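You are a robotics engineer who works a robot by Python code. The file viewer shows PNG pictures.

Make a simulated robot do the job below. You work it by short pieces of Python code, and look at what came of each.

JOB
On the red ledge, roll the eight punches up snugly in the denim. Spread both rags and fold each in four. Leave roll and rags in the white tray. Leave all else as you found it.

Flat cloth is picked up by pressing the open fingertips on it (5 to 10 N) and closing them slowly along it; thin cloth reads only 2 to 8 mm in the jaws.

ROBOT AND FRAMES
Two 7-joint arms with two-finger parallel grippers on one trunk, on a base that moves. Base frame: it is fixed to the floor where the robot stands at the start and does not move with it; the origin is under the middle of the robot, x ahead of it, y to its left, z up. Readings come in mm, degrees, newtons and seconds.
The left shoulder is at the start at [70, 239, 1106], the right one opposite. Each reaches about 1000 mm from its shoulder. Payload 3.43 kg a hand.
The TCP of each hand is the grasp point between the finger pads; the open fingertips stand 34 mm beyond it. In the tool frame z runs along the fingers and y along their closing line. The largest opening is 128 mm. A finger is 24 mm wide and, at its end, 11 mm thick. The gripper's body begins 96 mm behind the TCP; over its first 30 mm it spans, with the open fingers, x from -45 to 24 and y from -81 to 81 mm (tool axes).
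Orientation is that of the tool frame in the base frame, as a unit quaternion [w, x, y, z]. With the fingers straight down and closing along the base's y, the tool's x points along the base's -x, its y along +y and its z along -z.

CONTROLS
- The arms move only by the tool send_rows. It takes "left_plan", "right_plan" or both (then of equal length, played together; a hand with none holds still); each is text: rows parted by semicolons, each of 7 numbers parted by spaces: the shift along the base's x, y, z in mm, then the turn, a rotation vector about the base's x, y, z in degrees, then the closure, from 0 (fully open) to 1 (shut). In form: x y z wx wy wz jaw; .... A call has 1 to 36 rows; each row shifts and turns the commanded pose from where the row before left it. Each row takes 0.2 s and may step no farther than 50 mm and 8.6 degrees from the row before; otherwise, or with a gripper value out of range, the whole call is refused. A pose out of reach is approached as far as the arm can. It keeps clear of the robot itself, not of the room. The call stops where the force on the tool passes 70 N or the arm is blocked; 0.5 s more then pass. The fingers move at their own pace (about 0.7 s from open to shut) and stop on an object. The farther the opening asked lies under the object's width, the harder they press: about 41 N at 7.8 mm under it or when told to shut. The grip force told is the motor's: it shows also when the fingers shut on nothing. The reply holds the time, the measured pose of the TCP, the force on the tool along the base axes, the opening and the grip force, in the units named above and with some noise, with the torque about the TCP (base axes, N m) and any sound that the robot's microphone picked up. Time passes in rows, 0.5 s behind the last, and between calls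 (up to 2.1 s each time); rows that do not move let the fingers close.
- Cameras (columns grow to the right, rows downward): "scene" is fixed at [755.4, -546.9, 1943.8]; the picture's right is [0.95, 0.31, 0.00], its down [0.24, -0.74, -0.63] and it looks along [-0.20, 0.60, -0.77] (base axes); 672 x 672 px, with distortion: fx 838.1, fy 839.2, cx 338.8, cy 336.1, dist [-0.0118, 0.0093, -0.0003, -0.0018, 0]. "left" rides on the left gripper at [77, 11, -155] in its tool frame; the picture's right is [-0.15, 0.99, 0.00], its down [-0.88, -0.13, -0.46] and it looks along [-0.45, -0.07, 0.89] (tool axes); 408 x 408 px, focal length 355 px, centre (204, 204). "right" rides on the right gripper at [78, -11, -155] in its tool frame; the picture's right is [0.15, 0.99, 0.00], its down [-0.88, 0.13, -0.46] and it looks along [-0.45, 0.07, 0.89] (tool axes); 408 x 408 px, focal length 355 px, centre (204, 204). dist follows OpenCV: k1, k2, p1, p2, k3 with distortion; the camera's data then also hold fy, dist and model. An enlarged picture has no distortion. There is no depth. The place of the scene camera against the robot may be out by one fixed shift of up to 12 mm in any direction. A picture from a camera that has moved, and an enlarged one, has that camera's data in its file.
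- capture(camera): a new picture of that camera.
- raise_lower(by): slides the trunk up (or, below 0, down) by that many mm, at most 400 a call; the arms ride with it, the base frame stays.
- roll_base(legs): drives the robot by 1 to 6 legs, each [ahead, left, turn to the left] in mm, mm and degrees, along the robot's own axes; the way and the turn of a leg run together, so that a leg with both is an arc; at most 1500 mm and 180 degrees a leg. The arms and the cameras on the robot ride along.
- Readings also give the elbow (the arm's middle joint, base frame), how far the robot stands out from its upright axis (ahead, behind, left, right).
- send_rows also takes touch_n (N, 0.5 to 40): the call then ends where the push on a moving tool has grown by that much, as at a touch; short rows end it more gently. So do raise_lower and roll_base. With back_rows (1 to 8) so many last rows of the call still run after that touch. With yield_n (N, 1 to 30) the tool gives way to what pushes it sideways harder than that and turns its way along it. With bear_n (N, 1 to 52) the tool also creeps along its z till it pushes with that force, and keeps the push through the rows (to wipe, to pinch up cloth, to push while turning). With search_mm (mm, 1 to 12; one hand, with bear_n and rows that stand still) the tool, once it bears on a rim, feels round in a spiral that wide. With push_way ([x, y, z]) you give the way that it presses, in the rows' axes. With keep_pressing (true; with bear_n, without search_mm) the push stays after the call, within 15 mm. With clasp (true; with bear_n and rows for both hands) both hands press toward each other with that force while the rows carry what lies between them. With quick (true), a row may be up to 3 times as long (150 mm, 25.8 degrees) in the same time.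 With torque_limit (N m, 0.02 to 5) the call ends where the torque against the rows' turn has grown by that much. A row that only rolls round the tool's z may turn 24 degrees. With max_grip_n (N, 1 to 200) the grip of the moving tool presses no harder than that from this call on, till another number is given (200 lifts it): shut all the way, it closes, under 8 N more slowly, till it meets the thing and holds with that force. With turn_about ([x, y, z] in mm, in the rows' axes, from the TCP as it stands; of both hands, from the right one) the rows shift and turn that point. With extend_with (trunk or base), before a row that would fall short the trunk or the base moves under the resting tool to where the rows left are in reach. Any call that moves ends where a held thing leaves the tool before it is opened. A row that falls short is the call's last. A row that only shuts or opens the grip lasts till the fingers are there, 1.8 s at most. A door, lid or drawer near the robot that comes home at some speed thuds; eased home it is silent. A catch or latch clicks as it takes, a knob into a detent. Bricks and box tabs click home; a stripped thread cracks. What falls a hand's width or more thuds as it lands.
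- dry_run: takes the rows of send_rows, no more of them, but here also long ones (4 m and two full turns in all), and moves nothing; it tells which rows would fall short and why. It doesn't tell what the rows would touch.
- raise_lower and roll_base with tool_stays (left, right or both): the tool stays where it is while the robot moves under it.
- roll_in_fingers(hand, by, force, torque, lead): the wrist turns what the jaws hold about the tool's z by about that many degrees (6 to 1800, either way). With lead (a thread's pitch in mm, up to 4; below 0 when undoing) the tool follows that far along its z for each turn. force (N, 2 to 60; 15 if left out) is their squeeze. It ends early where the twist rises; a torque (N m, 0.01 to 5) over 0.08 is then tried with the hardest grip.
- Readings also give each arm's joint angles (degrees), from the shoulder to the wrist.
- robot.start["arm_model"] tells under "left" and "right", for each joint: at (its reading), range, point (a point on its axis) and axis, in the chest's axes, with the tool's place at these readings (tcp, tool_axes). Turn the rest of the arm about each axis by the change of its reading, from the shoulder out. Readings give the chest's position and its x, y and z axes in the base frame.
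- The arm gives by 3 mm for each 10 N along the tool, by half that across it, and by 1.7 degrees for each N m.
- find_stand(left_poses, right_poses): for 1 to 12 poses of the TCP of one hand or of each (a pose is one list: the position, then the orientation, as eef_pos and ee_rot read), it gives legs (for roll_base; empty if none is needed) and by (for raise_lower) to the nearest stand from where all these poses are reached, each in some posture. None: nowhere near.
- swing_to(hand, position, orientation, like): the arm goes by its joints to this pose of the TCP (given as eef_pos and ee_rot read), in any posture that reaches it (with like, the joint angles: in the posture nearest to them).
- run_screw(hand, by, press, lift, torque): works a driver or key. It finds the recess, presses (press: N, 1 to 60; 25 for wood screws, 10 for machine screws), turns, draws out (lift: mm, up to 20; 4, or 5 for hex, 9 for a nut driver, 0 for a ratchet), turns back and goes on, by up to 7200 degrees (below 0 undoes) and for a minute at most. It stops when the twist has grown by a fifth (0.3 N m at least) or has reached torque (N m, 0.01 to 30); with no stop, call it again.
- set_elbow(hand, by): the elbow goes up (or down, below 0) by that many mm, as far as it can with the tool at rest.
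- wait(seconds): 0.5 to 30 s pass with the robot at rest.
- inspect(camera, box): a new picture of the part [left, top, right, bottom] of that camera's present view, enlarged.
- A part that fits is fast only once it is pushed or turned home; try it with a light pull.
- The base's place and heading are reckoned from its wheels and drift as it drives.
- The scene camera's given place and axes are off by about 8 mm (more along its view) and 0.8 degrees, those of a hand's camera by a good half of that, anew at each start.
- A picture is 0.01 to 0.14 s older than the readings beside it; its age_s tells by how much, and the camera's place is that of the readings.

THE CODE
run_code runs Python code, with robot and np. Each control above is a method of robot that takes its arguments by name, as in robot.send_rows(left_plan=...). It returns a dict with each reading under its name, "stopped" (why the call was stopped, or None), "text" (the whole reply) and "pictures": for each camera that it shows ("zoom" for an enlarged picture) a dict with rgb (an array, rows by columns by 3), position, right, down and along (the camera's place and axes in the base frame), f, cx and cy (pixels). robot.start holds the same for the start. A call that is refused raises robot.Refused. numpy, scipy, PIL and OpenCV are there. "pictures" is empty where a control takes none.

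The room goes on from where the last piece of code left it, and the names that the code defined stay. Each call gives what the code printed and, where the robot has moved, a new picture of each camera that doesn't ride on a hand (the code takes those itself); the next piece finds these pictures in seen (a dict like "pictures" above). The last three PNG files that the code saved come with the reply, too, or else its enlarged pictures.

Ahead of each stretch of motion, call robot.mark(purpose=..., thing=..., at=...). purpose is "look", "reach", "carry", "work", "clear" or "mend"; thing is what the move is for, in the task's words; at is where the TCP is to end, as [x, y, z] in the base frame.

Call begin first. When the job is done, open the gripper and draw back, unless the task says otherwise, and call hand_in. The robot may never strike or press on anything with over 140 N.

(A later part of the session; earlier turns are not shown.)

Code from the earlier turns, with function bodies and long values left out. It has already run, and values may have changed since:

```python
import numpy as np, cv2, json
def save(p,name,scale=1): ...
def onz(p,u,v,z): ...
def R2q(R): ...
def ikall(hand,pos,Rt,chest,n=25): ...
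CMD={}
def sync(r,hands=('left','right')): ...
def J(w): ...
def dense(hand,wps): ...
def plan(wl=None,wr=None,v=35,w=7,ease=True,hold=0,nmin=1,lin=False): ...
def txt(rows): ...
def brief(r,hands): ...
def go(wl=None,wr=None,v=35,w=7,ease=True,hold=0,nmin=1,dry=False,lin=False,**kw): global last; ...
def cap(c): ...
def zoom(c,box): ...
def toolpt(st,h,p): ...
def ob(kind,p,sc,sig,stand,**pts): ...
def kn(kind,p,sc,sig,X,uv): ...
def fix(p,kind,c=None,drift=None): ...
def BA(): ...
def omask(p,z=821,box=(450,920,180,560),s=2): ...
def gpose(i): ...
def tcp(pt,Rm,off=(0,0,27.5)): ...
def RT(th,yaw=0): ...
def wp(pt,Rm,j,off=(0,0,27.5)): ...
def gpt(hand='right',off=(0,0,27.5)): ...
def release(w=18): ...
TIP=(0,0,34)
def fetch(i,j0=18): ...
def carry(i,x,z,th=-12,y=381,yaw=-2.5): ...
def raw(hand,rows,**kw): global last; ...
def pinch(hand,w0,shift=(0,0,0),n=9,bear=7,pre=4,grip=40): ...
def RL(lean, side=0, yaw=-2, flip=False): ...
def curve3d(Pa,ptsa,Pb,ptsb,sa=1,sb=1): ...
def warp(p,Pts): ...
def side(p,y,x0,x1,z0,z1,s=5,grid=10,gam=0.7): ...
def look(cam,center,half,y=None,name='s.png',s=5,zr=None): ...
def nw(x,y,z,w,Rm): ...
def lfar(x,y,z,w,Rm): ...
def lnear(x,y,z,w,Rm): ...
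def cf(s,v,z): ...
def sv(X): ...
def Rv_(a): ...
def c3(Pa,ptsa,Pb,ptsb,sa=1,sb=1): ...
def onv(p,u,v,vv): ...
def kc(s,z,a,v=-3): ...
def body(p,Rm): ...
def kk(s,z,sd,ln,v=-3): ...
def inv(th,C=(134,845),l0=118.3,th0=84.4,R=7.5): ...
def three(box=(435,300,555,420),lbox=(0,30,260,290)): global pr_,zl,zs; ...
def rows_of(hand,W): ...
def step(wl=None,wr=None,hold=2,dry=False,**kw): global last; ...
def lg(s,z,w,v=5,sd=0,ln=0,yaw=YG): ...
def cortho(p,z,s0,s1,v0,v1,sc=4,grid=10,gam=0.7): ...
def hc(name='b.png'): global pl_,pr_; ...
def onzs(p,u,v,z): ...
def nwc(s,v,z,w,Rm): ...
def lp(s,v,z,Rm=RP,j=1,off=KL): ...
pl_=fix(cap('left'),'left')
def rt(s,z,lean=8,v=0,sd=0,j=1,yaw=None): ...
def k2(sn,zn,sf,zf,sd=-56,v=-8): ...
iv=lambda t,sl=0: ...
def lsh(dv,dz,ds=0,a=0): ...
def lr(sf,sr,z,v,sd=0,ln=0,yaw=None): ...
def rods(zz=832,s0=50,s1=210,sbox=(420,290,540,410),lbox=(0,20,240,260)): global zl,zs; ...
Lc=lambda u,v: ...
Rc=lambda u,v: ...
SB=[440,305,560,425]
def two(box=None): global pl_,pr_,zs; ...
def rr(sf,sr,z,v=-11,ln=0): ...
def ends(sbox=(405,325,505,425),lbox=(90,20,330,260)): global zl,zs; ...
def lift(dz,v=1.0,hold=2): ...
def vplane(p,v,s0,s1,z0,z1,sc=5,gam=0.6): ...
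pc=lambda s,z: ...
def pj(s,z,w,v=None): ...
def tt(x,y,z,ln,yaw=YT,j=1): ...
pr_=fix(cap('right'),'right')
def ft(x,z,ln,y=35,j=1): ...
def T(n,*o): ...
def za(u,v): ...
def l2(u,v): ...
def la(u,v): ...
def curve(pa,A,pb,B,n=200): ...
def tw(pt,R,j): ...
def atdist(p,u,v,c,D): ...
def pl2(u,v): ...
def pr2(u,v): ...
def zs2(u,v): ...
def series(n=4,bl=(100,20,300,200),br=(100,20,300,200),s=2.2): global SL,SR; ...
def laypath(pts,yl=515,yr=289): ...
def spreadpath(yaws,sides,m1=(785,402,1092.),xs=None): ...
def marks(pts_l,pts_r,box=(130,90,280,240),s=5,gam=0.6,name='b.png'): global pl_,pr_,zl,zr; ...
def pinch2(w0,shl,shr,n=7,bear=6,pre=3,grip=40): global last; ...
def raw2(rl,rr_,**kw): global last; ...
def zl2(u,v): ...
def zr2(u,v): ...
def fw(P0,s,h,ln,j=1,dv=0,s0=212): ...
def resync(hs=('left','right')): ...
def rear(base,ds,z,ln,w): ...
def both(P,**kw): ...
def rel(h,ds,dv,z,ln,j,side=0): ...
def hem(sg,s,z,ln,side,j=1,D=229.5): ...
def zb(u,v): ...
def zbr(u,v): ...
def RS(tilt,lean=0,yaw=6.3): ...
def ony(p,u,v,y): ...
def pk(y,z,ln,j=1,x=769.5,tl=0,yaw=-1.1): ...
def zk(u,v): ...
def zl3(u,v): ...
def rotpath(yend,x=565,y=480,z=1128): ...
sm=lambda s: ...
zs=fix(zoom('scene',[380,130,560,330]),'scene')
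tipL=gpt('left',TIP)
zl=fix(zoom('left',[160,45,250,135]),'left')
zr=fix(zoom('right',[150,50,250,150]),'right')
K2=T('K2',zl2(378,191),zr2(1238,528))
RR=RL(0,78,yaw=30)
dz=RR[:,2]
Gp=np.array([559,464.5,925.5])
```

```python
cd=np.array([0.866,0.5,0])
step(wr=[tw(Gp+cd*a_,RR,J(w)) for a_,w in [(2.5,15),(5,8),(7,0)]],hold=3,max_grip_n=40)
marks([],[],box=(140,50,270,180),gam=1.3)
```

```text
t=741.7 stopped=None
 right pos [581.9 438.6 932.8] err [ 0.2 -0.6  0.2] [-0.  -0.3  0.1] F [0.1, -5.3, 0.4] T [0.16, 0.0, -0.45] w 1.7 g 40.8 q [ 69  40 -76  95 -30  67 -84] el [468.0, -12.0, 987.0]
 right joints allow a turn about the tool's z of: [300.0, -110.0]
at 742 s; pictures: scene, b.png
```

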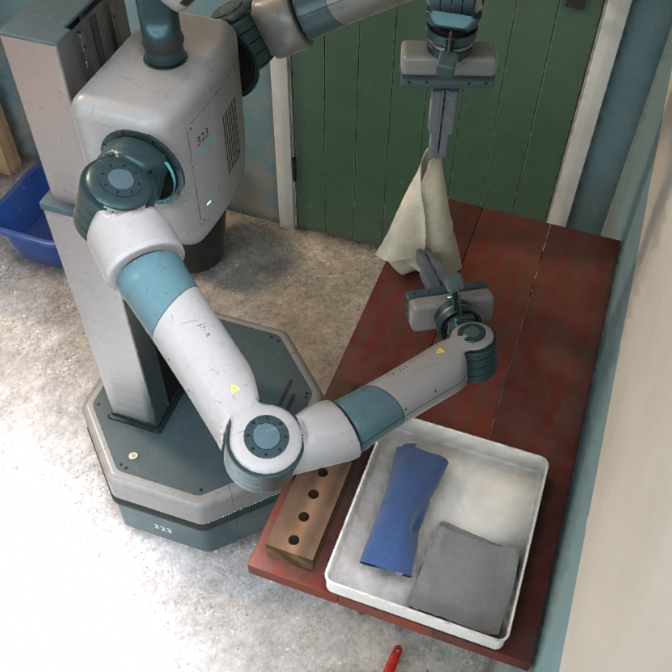

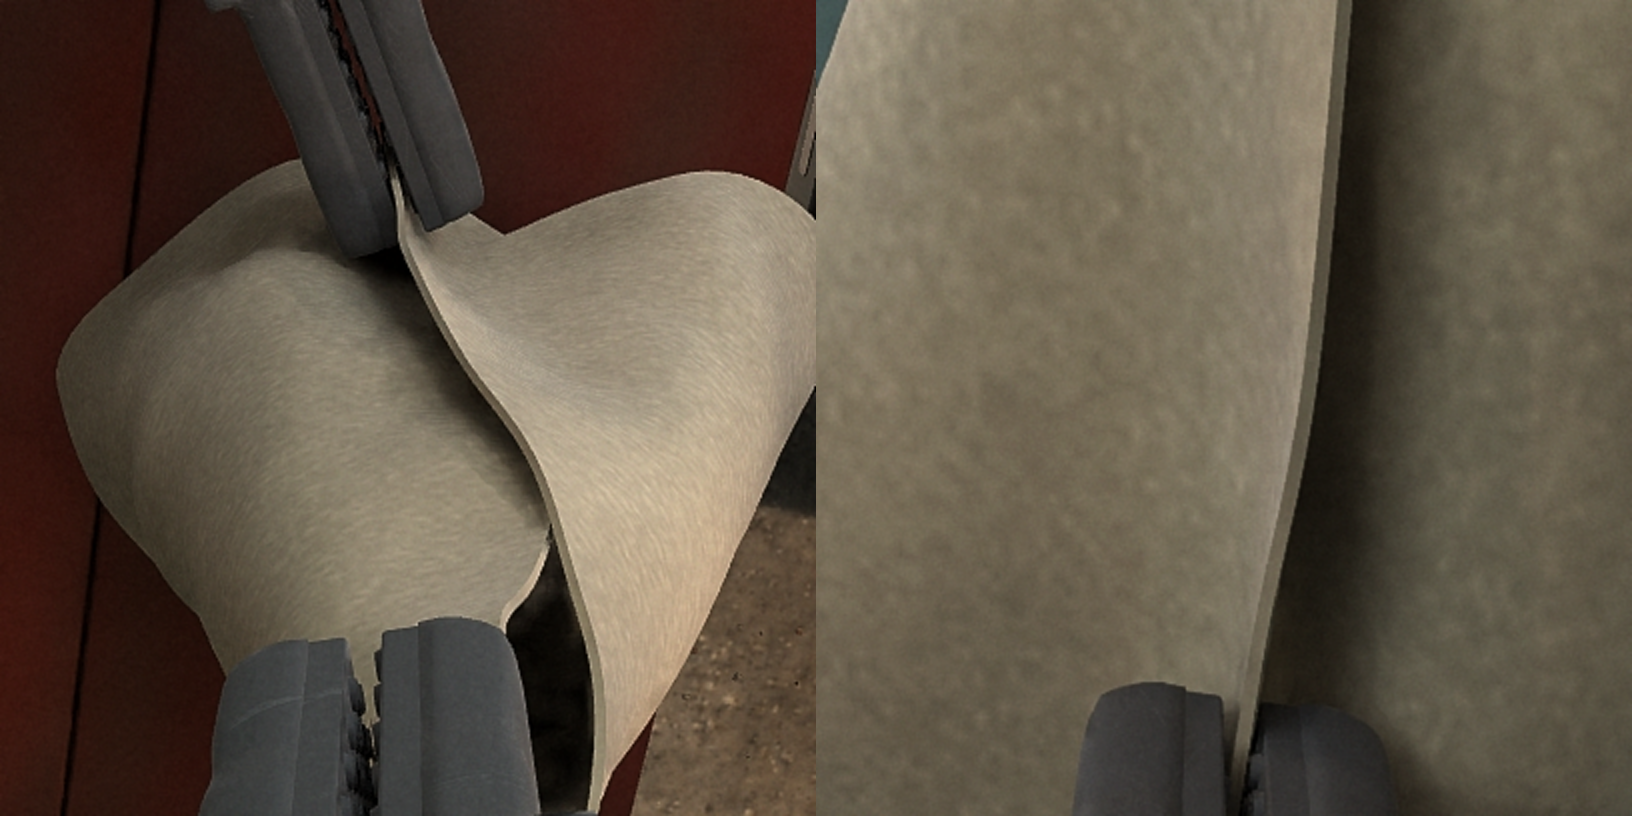

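```python
robot.mark(purpose='work',thing='beige rag (spread it)',at=[785,296,1126])
L0=gpt('left',TIP).copy();R0=gpt('right',TIP).copy();print(L0,R0,np.linalg.norm(L0-R0))
def spread2(n=6,Df=218):
    WL=[];WR=[];m0=(L0+R0)/2;m1=np.array([785,405,1092.])
    for k in range(1,n+1):
        s=k/n;u=np.interp(s,[0,1/6,1/3,0.5,1],[0,0.08,0.2,0.38,1]);a=np.radians(3.4+86.6*u);D=np.interp(s,[0,0.2,0.6,1],[203,199,204,Df])
        m=m0+(m1-m0)*s+[0,0,25*np.sin(np.pi*s)];d=np.array([0,np.sin(a),np.cos(a)])*D/2
        WL.append(tw(m+d,RL(0,0,yaw=-162*(1-s)),1));WR.append(tw(m-d,RL(0,78*(1-u),yaw=30*max(0,1-2*s)),1))
    return WL,WR
WL,WR=spread2()
pl=plan(WL,WR,v=25,w=7.5);print(len(pl['left'][0]))
r=robot.dry_run(**{h+'_plan':txt(x[0]) for h,x in pl.items()})['text'];print(r)
if 'every row' in r:
    go(wl=WL,wr=WR,v=25,w=7.5,hold=2)
    two([400,90,672,400])
```

```text
[ 565.  480. 1128.] [565.1 468.  925.5] 202.85525342963143
24
every row is in reach
t=747.3 stopped=None
 left pos [ 785.1  514.6 1125.3] err [ 0.1  0.6 -0.7] [ 0.5  0.2 -0. ] F [0.0, 1.2, -0.3] T [-0.22, -0.02, -0.03] w 1.7 g 41.2 q [ 120    4 -111   50  124  -96  -48] el [515.0, 717.0, 1312.0]
 right pos [ 784.7  295.5 1126.2] err [-0.3 -0.5  0.2] [-0.1  0.1  0.5] F [0.1, 0.2, 0.0] T [-0.04, 0.02, 0.03] w 1.7 g 40.7 q [ 117   22 -102   62  -67  101  -51] el [507.0, 110.0, 1289.0]
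 left joints allow a turn about the tool's z of: [120.0, -230.0] | right joints allow a turn about the tool's z of: [240.0, -120.0]
at 748 s; pictures: scene, b.png, a.png
```

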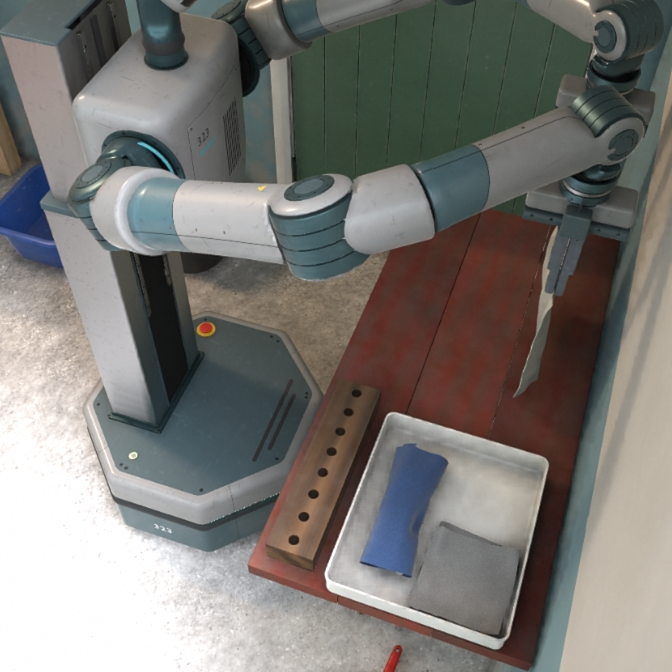

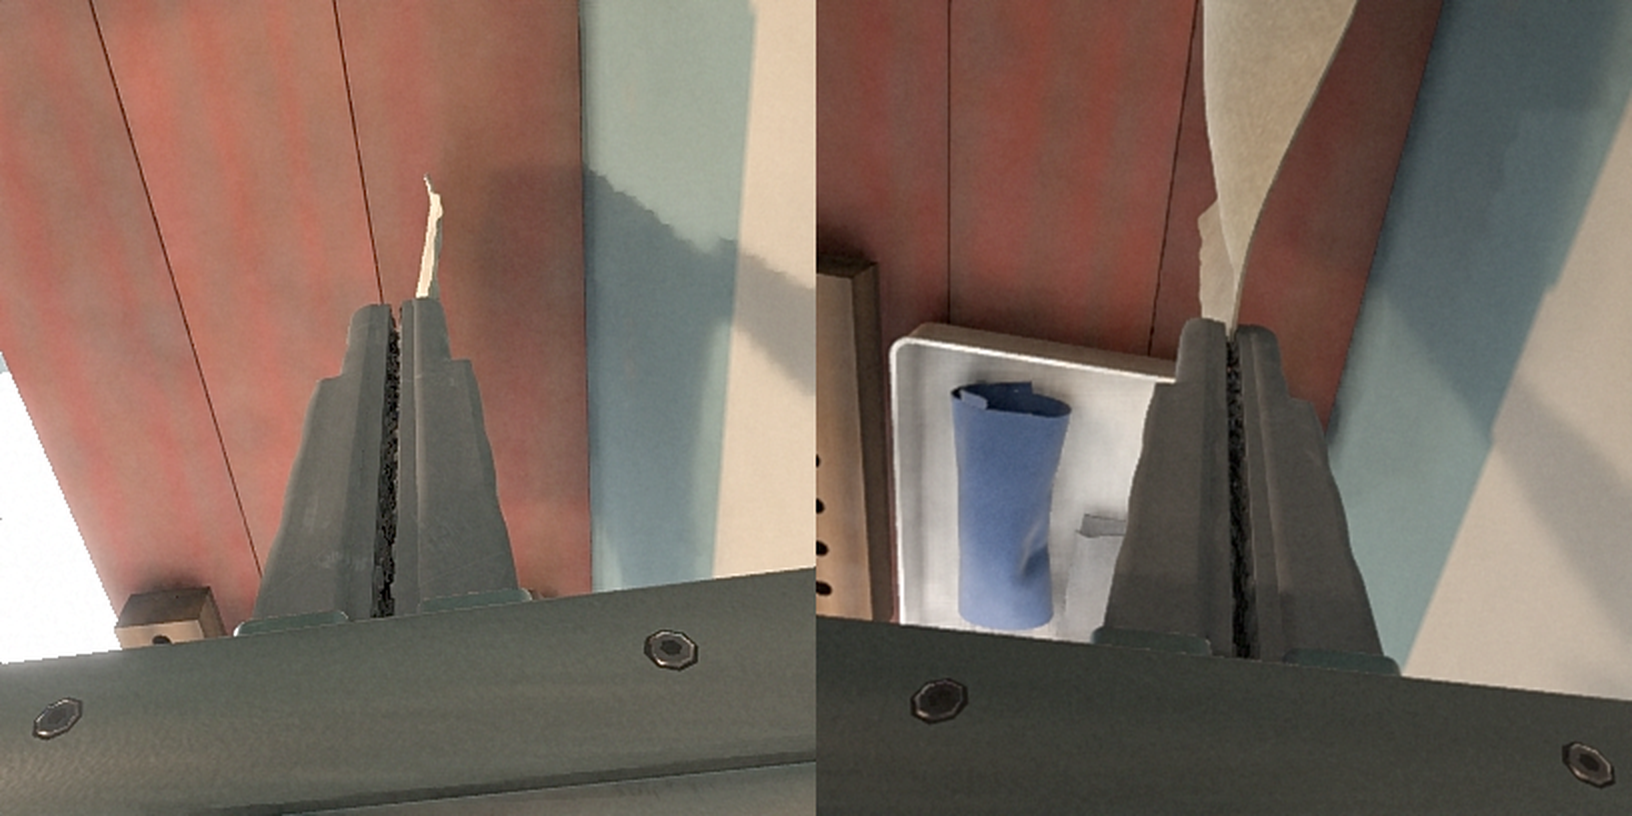

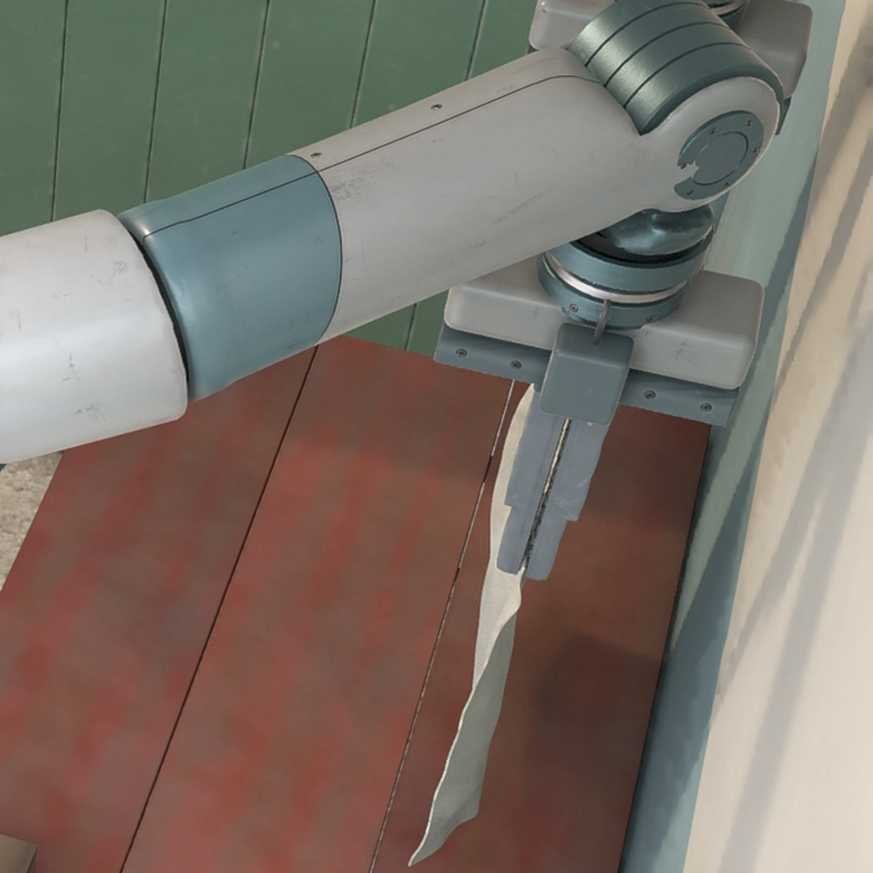

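```python
go(wl=[tw([788,521,1090],RL(0,0,yaw=0),1)],wr=[tw([788,289,1090],RL(0,0,yaw=0),1)],v=3,hold=3)
two([480,230,620,410])
```

```text
t=749.6 stopped=None
 left pos [ 787.9  521.4 1123.4] err [-0.1  0.4 -0.6] [0.5 0.3 0.2] F [0.4, 0.7, -0.5] T [-0.14, 0.05, -0.03] w 1.7 g 40.7 q [ 120    4 -113   51  125  -96  -49] el [514.0, 720.0, 1314.0]
 right pos [ 787.8  288.4 1124. ] err [-0.2 -0.6  0. ] [-0.1  0.1  0.5] F [0.4, -0.4, 0.0] T [0.08, 0.08, 0.04] w 1.7 g 41.4 q [ 117   22 -102   61  -68  101  -52] el [507.0, 107.0, 1287.0]
 left joints allow a turn about the tool's z of: [120.0, -230.0] | right joints allow a turn about the tool's z of: [240.0, -120.0]
at 750 s; pictures: scene, b.png, a.png
```

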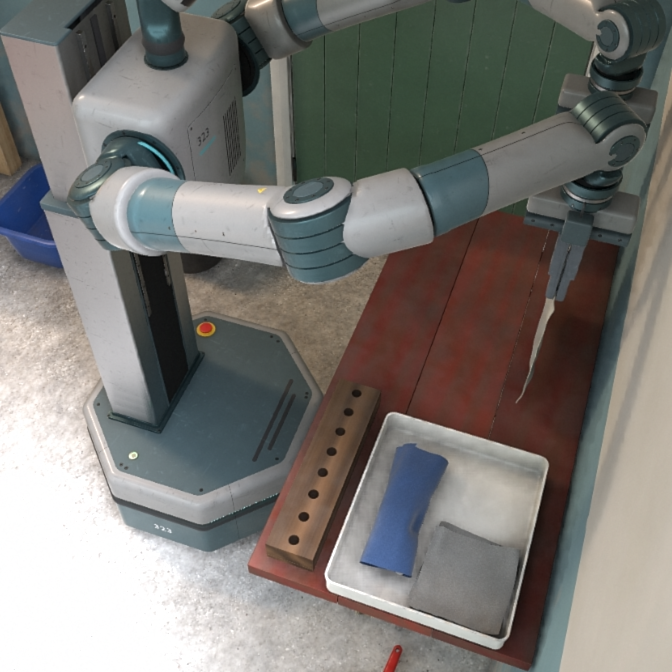

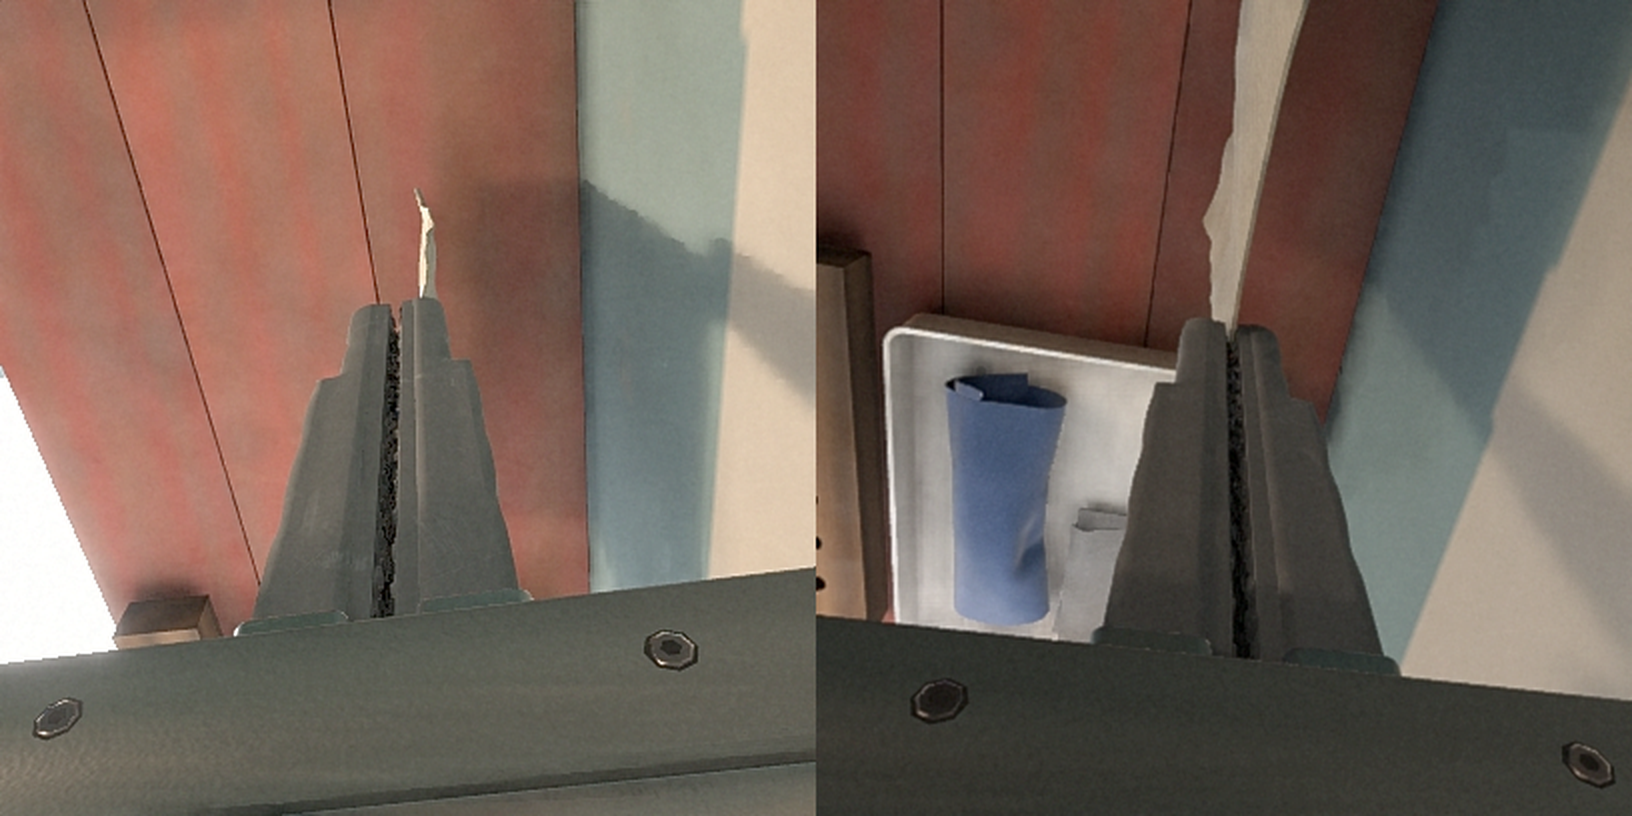

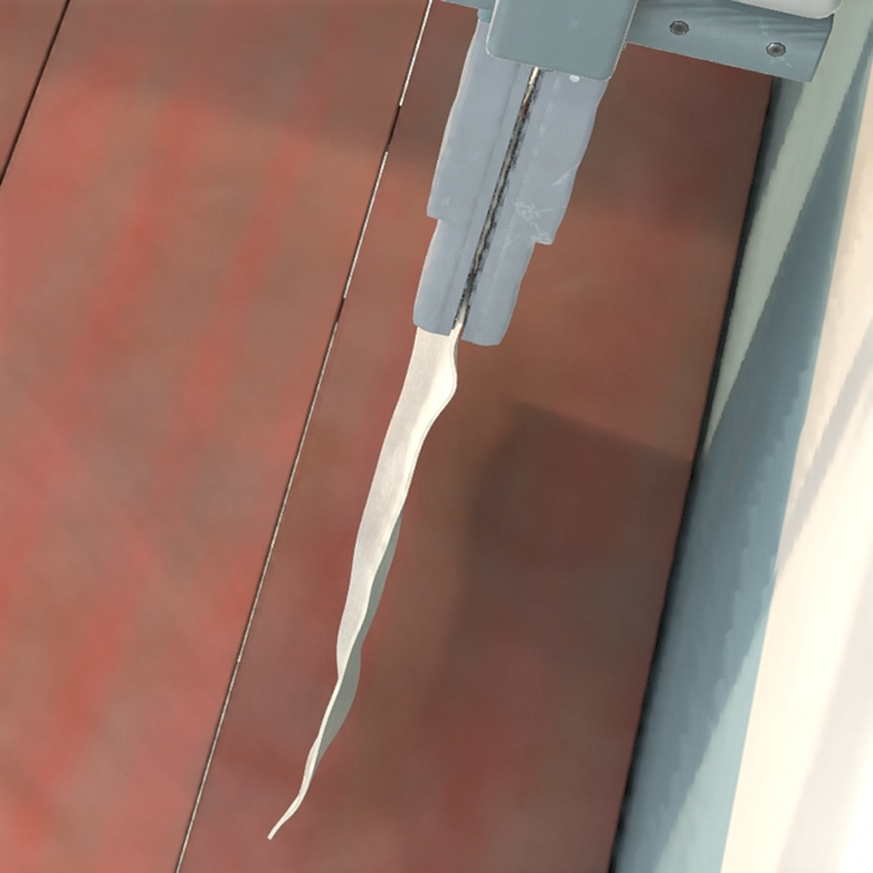

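```python
def lay(P,yl=521.5,yr=288.5,j=1): return [tw([x,yl,z],RL(ln,0,yaw=0),j) for x,z,ln in P],[tw([x,yr,z],RL(ln,0,yaw=0),j) for x,z,ln in P]
LP=[(700,1098,0),(560,1098,0),(508,1090,0),(512,1072,-1),(540,1050,-2),(600,998,-4),(665,935,-4),(725,878,-4),(760,846,-3),(776,834,-2)]
a,b=lay(LP);vv=[32,34,18,8,14,22,24,22,16,9]
pl=plan(a,b,v=vv);print(len(pl['left'][0]))
r=robot.dry_run(**{h+'_plan':txt(x[0][:36]) for h,x in pl.items()})['text'];print(r)
print(ony(*zs2(270,838),277))
```

```text
33
every row is in reach
[780.1 277.  840.9]
at 750 s; pictures: scene
```

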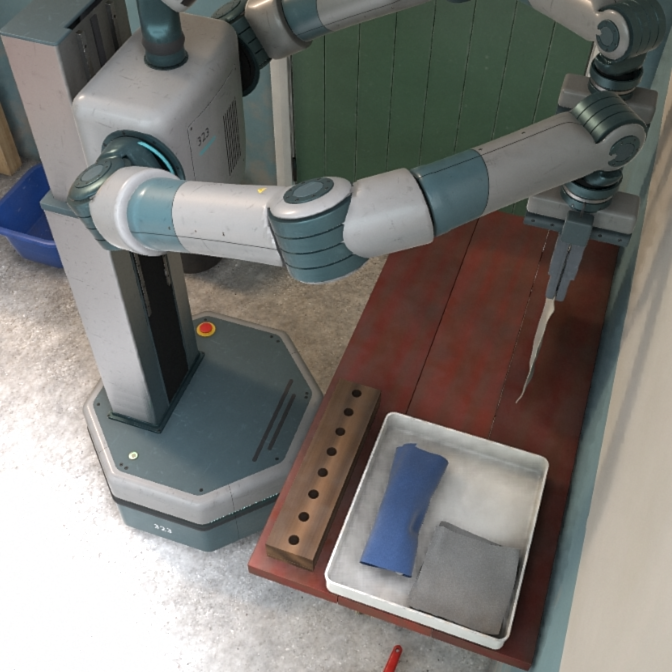

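```python
print(SB, CMD)
s=cap('scene'); save(s,'c.png',1.3)
two([330,150,650,470])
```

```text
[440, 305, 560, 425] {'left': [array([ 788.,  521., 1124.]), array([[-0.,  1.,  0.],
       [ 1.,  0.,  0.],
       [ 0.,  0., -1.]]), np.int64(1)], 'right': [array([ 788.,  289., 1124.]), array([[-0.,  1.,  0.],
       [ 1.,  0.,  0.],
       [ 0.,  0., -1.]]), np.float64(1.0)]}
at 750 s; pictures: c.png, b.png, a.png
```

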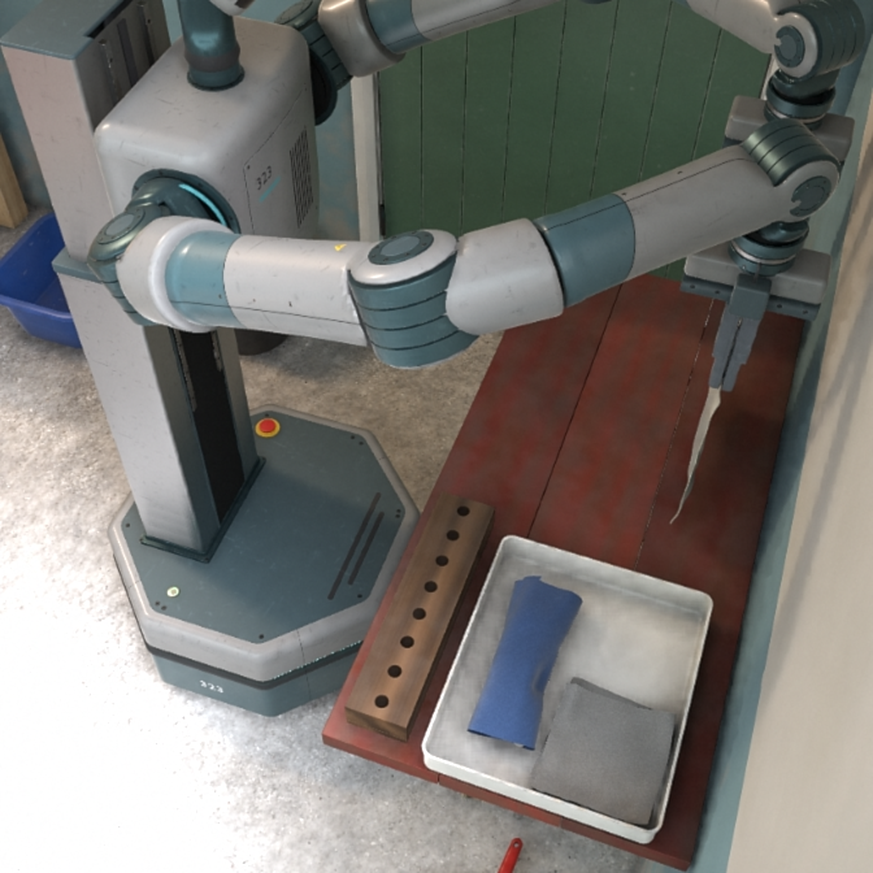

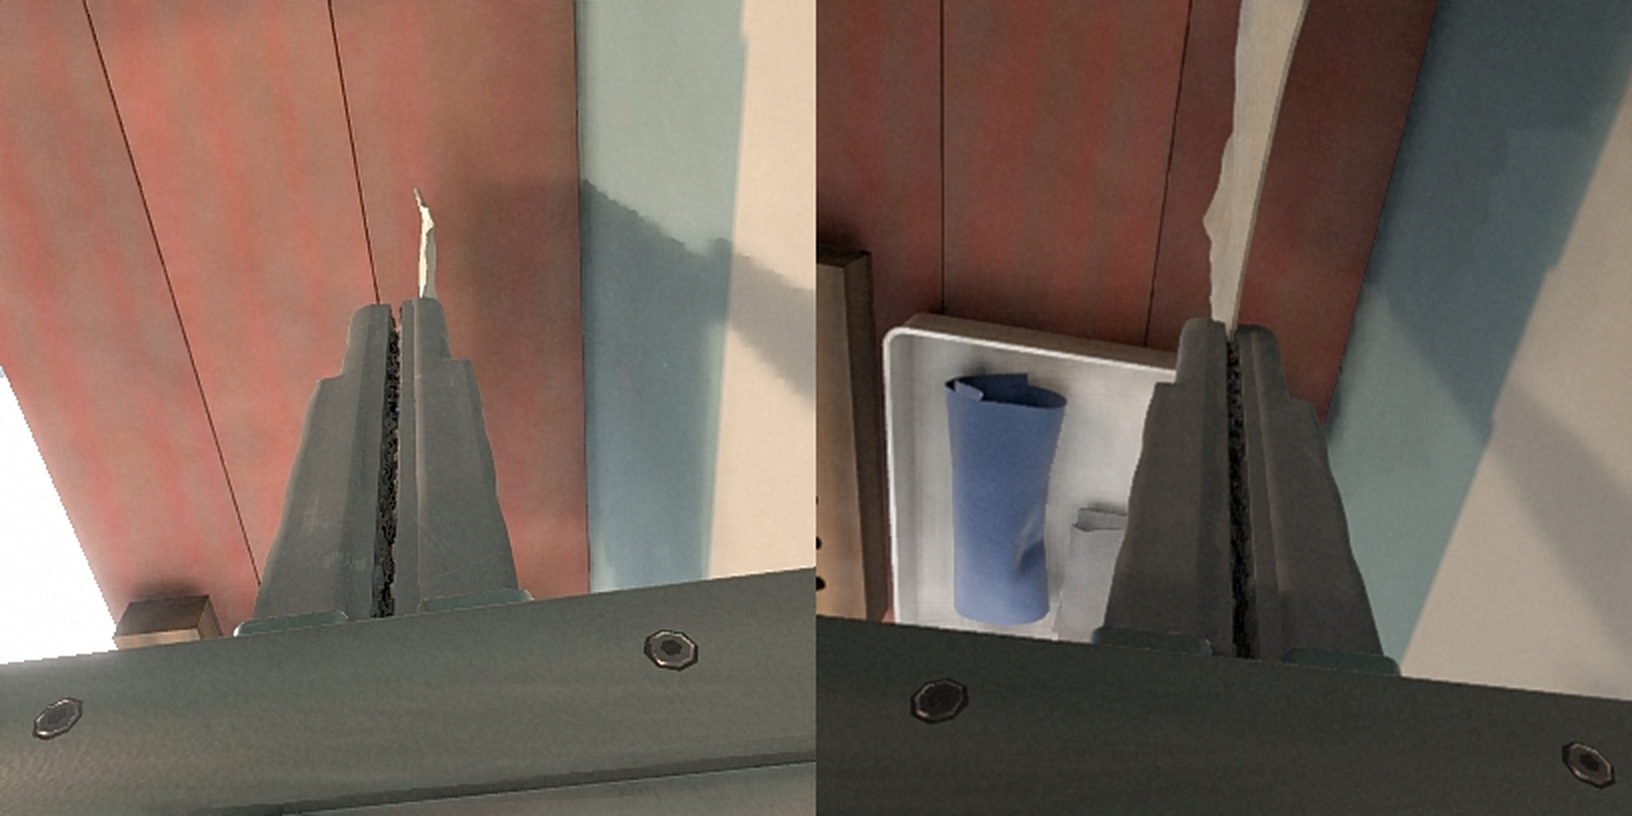

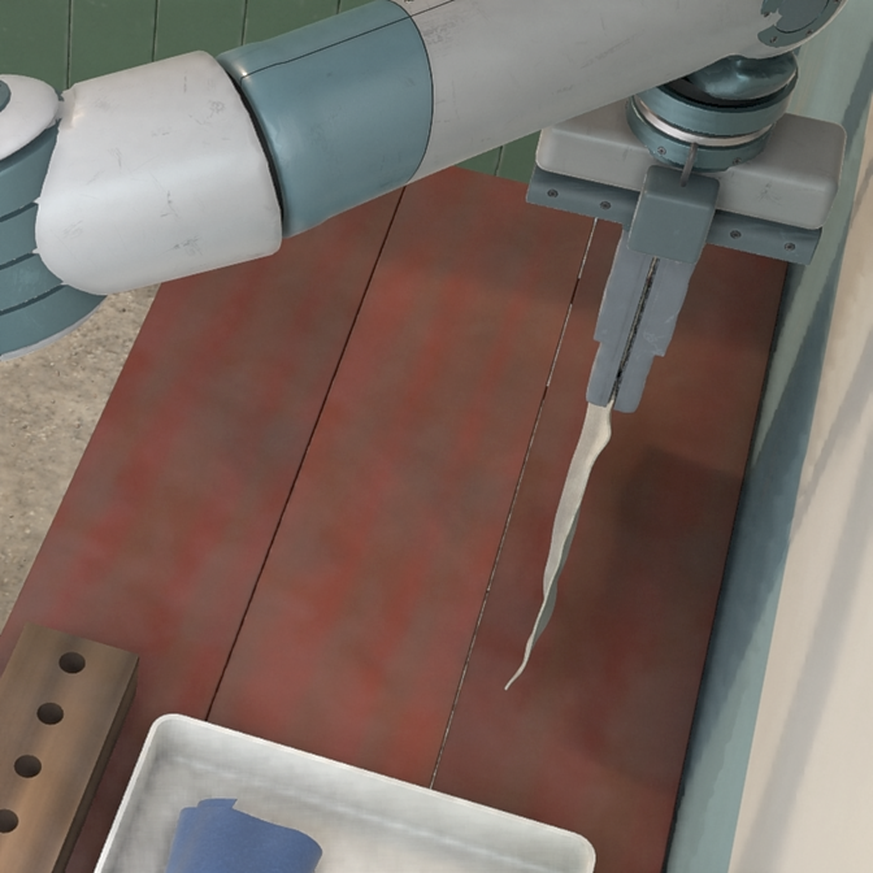

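```python
LP=[(700,1098,0),(560,1098,0),(508,1090,0),(512,1072,-1),(540,1050,-2),(600,998,-4),(665,935,-4),(725,878,-4),(760,846,-3),(776,834,-2)]
vv=[32,34,18,8,14,22,24,22,16,9]
a,b=lay(LP)
robot.mark(purpose='work',thing='beige rag (spread it)',at=[776,405,862])
r=go(wl=a,wr=b,v=vv)
two([330,230,630,530])
```

```text
t=756.7 stopped=None
 left pos [776.8 522.1 867.6] err [-0.4  0.6 -0.4] [0.6 0.3 0.2] F [-0.1, 1.1, 0.2] T [-0.22, -0.04, -0.03] w 1.7 g 40.6 q [ 105    9 -120   68  116  -73  -39] el [555.0, 755.0, 1201.0]
 right pos [777.2 288.7 867.5] err [ 0.   0.2 -0.5] [-0.1  0.2  0.2] F [-0.2, -0.9, -0.1] T [0.17, -0.03, 0.03] w 1.7 g 41.0 q [ 101   27 -109   77  -76   80  -44] el [530.0, 70.0, 1169.0]
 left joints allow a turn about the tool's z of: [130.0, -220.0] | right joints allow a turn about the tool's z of: [230.0, -120.0]
at 757 s; pictures: scene, b.png, a.png
```

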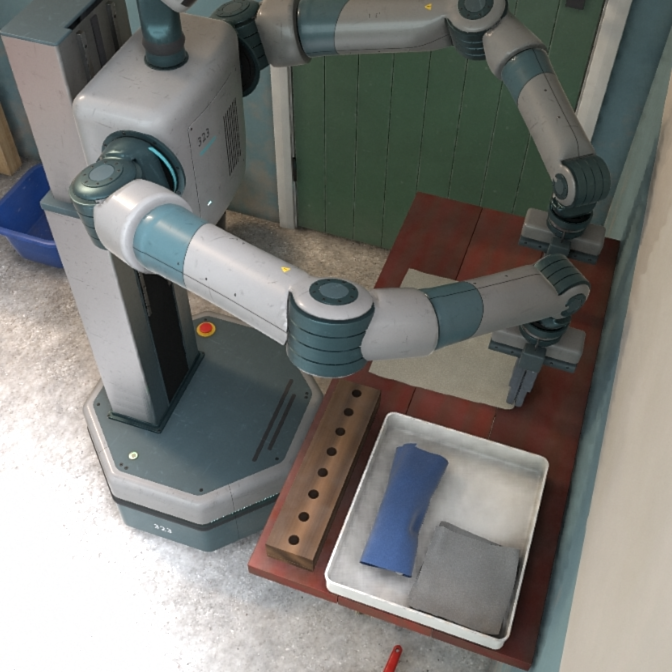

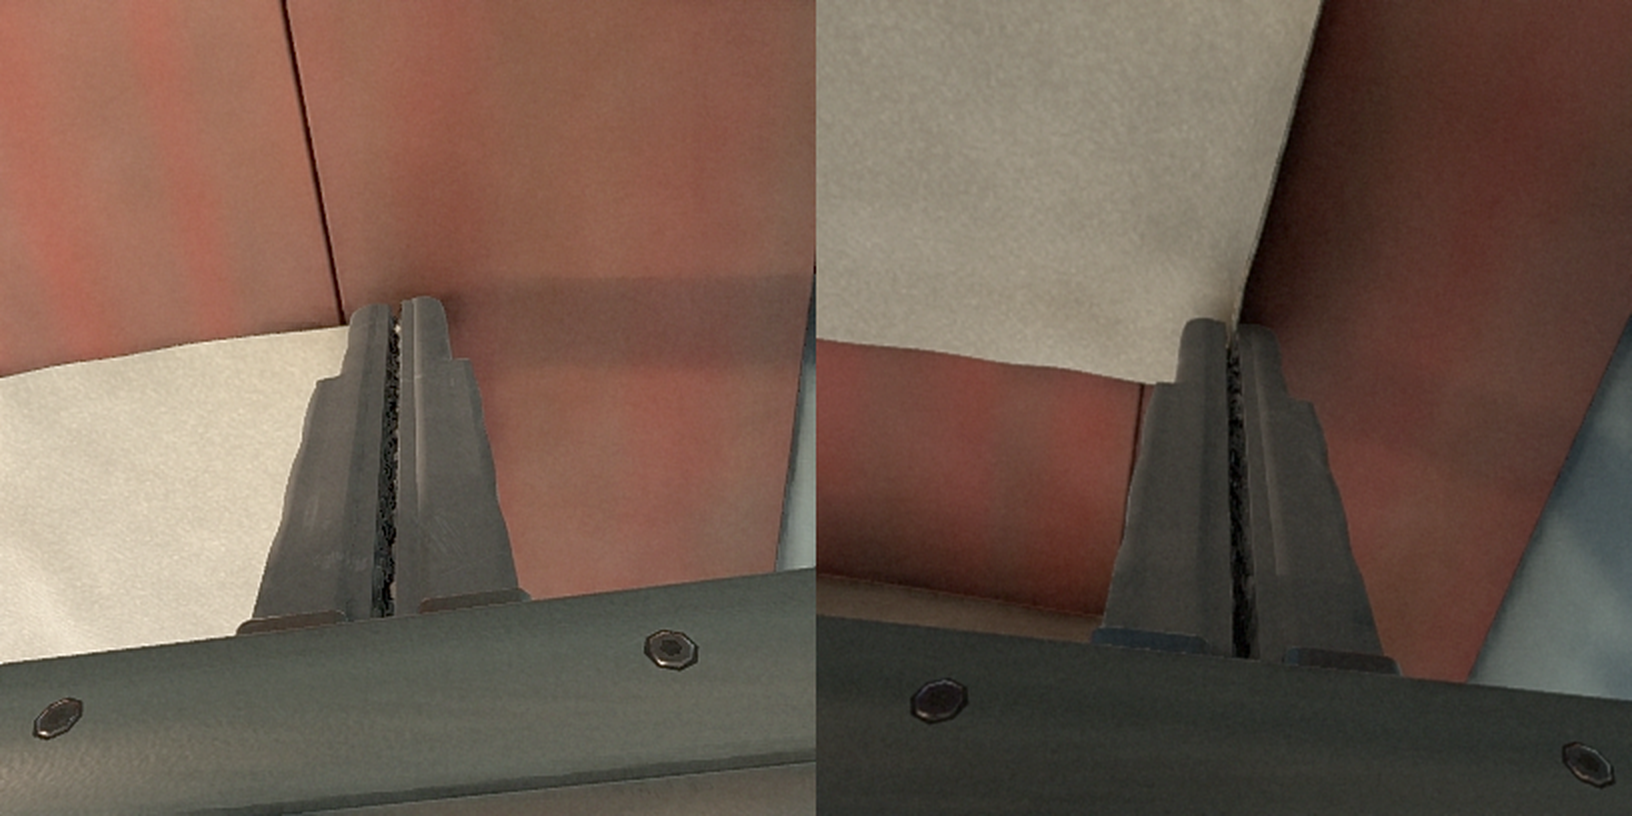

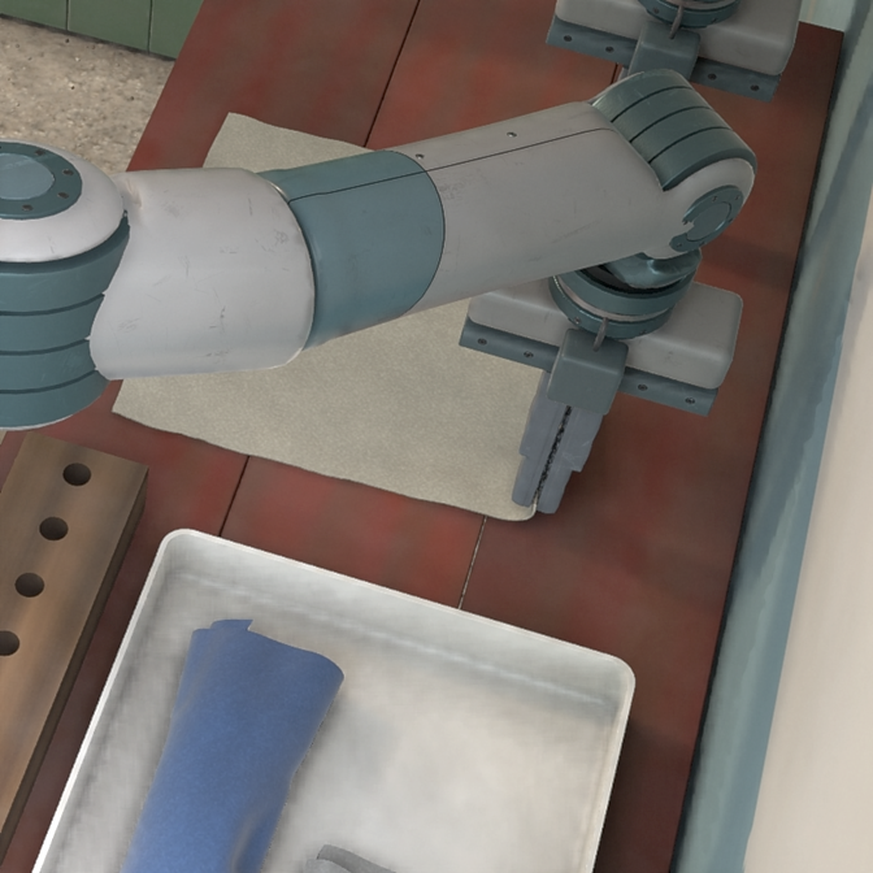

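```python
for n,(u,v) in dict(nl=(229,113),nr=(112,411),e1=(240,453),e2=(470,511),e3=(370,150)).items():
    print(n,np.round(onz(zs,u/1.3,v/1.3,822),1))
print(gpt('left',TIP),gpt('right',TIP))
for n,(u,v) in dict(a=(0,378),b=(170,348),c=(345,324)).items(): print('L',n,np.round(onz(pl_,u/2,v/2,822),1))
for n,(u,v) in dict(a=(0,340),b=(170,357),c=(335,384)).items(): print('R',n,np.round(onz(pr_,u/2,v/2,822),1))
```

```text
nl [533.3 526.4 822. ]
nr [534.1 274.5 822. ]
e1 [612.1 269.6 822. ]
e2 [744.6 272.6 822. ]
e3 [626.3 524.1 822. ]
[776.  521.5 834. ] [776.  288.5 834. ]
L a [645.5 522.8 822. ]
L b [702.8 525.7 822. ]
L c [757.8 526.4 822. ]
R a [654.1 270.6 822. ]
R b [704.9 273.5 822. ]
R c [755.  272.8 822. ]
at 757 s; pictures: none, as the robot has not moved
```

```python
robot.mark(purpose='clear',thing='beige rag (let it lie spread)',at=[790,405,890])
R0=RL(0,0,yaw=0)
def two_tw(L):
    return [tw([x,yl,z],RL(ln,0,yaw=0),J(w)) for x,yl,yr,z,ln,w in L],[tw([x,yr,z],RL(ln,0,yaw=0),J(w)) for x,yl,yr,z,ln,w in L]
a,b=two_tw([(782,521.5,288.5,834,-2,12),(789,521.5,288.5,836,-2,26),(791,521.5,288.5,848,-1.5,30),(784,521,288.5,866,-1,34)])
r=go(wl=a,wr=b,v=[4,5,8,14],ease=False)
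robot.mark(purpose='reach',thing='beige rag (midline, first fold)',at=[659,398,890])
a,b=two_tw([(745,517,288,876,0,40),(690,512,287.5,872,0,42),(661,510,287,858,0,42)])
r=go(wl=a,wr=b,v=[24,26,18])
two([330,230,630,530])
```

```text
t=758.9 stopped=None
 left pos [784.  522.1 899.4] err [-0.6  1.1 -0.6] [ 0.3 -0.   0.2] F [-0.1, 1.2, -0.5] T [-0.2, -0.04, -0.02] w 34.7 g 0.0 q [ 107    9 -119   68  117  -75  -40] el [551.0, 755.0, 1218.0]
 right pos [784.5 288.  900.1] err [-0.1 -0.5  0.1] [-0.2  0.3  0.2] F [0.0, -0.6, -0.3] T [0.09, 0.01, -0.02] w 33.7 g 0.1 q [ 103   27 -108   75  -75   82  -44] el [528.0, 72.0, 1184.0]
 left joints allow a turn about the tool's z of: [130.0, -220.0] | right joints allow a turn about the tool's z of: [230.0, -120.0]
t=761.0 stopped=None
 left pos [661.2 510.8 891.1] err [ 0.2  0.8 -0.9] [0.3 0.3 0.2] F [0.5, 1.5, -0.2] T [-0.28, 0.07, 0.02] w 40.5 g 0.2 q [ 114   14 -121   97  112  -65  -18] el [530.0, 794.0, 1264.0]
 right pos [661.2 286.6 891.9] err [ 0.2 -0.4 -0.1] [-0.5  0.3  0.2] F [0.1, -0.6, 0.0] T [0.11, 0.04, -0.01] w 42.8 g 0.0 q [ 107   37 -111  105  -79   77  -25] el [488.0, 5.0, 1202.0]
 left joints allow a turn about the tool's z of: [150.0, -210.0] | right joints allow a turn about the tool's z of: [210.0, -140.0]
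at 761 s; pictures: scene, b.png, a.png
```

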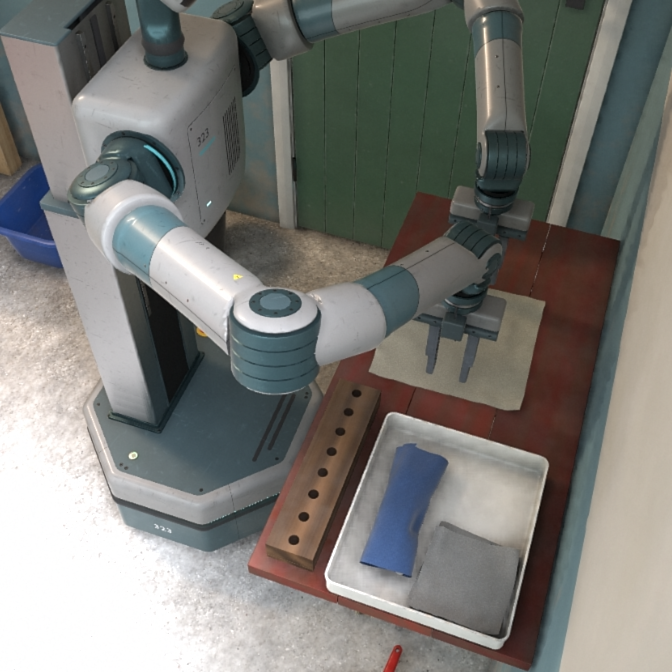

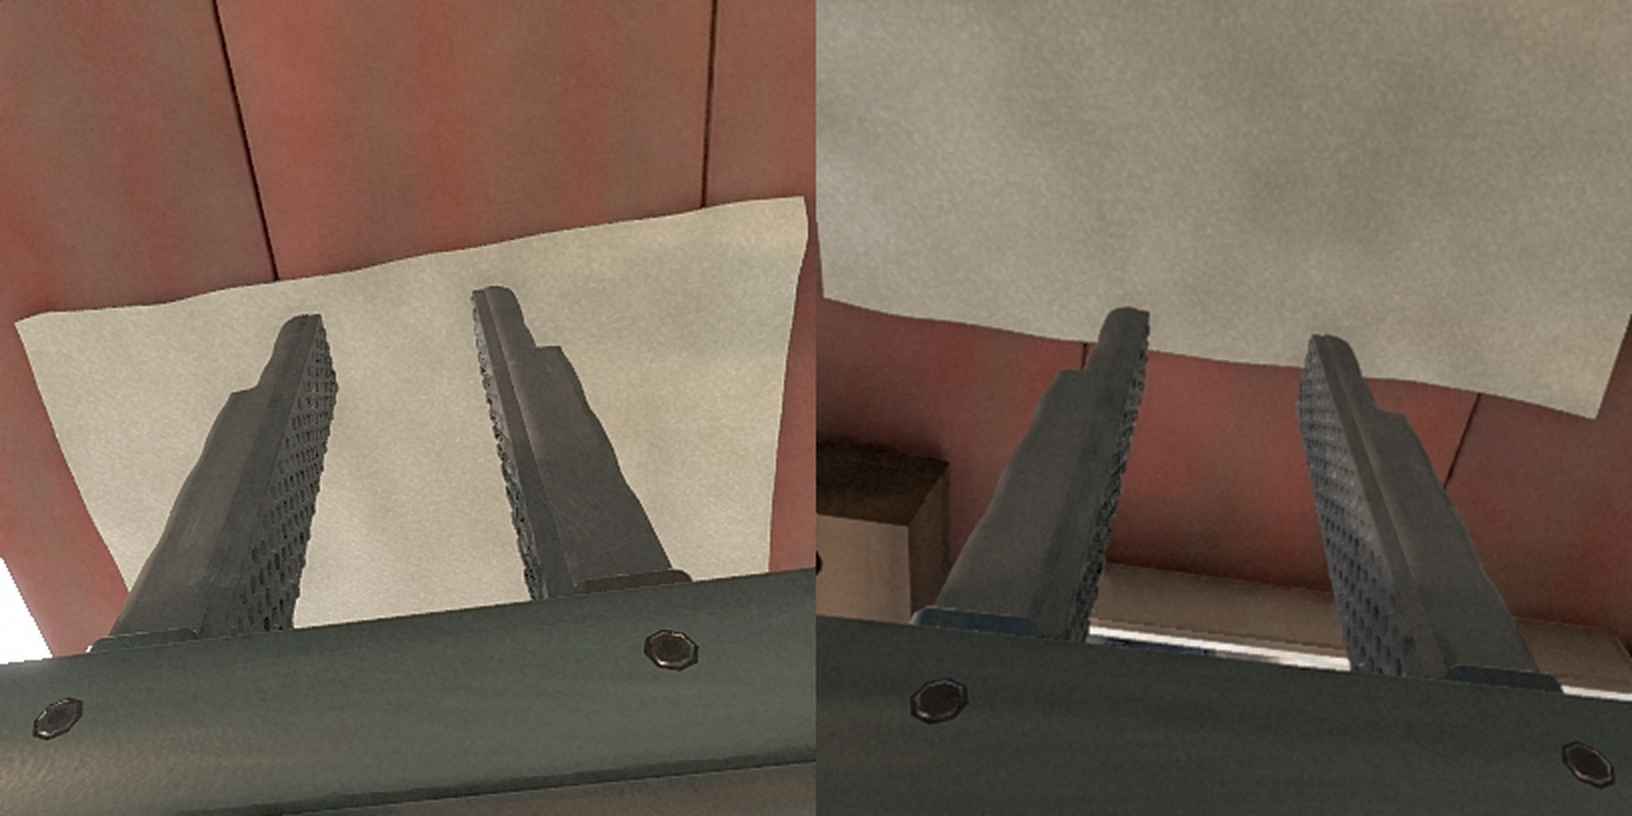

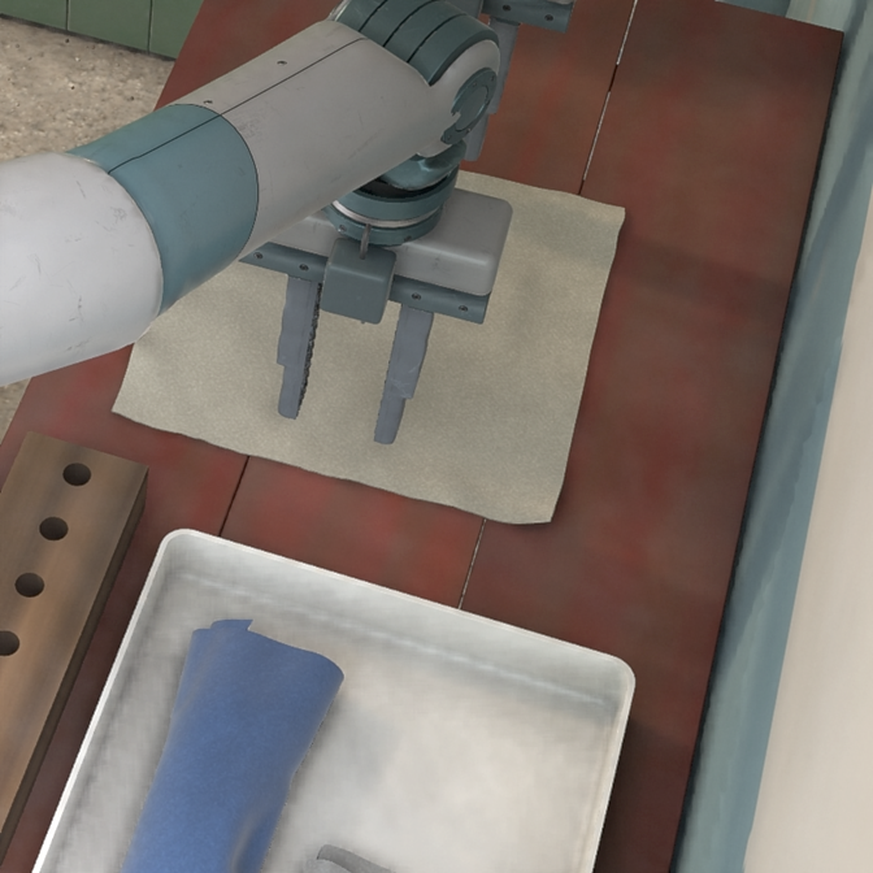

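```python
for n,(u,v) in dict(nr=(112,411),fr=(551,521),fl=(625,207),fm=(588,355)).items():
    print(n,np.round(onz(zs,u/1.3,v/1.3,822),1))
for n,(u,v) in dict(nl=(15,322),fl=(804,196),m=(400,260),ne=(128,590),fe=(771,565)).items(): print('L',n,np.round(onz(pl_,u/2,v/2,822),1))
for n,(u,v) in dict(nr=(824-816,297),fr=(1596-816,418),m=(1230-816,363)).items(): print('R',n,np.round(onz(pr_,u/2,v/2,822),1))
```

```text
nr [534.1 274.5 822. ]
fr [788.8 280.6 822. ]
fl [787.1 528.3 822. ]
fm [786.8 404.7 822. ]
L nl [531.6 523.2 822. ]
L fl [787.  527.6 822. ]
L m [661.8 525.6 822. ]
L ne [531.3 406.  822. ]
L fe [789.7 382.1 822. ]
R nr [532.6 273.6 822. ]
R fr [794.3 269.4 822. ]
R m [664.9 270.6 822. ]
at 761 s; pictures: none, as the robot has not moved
```

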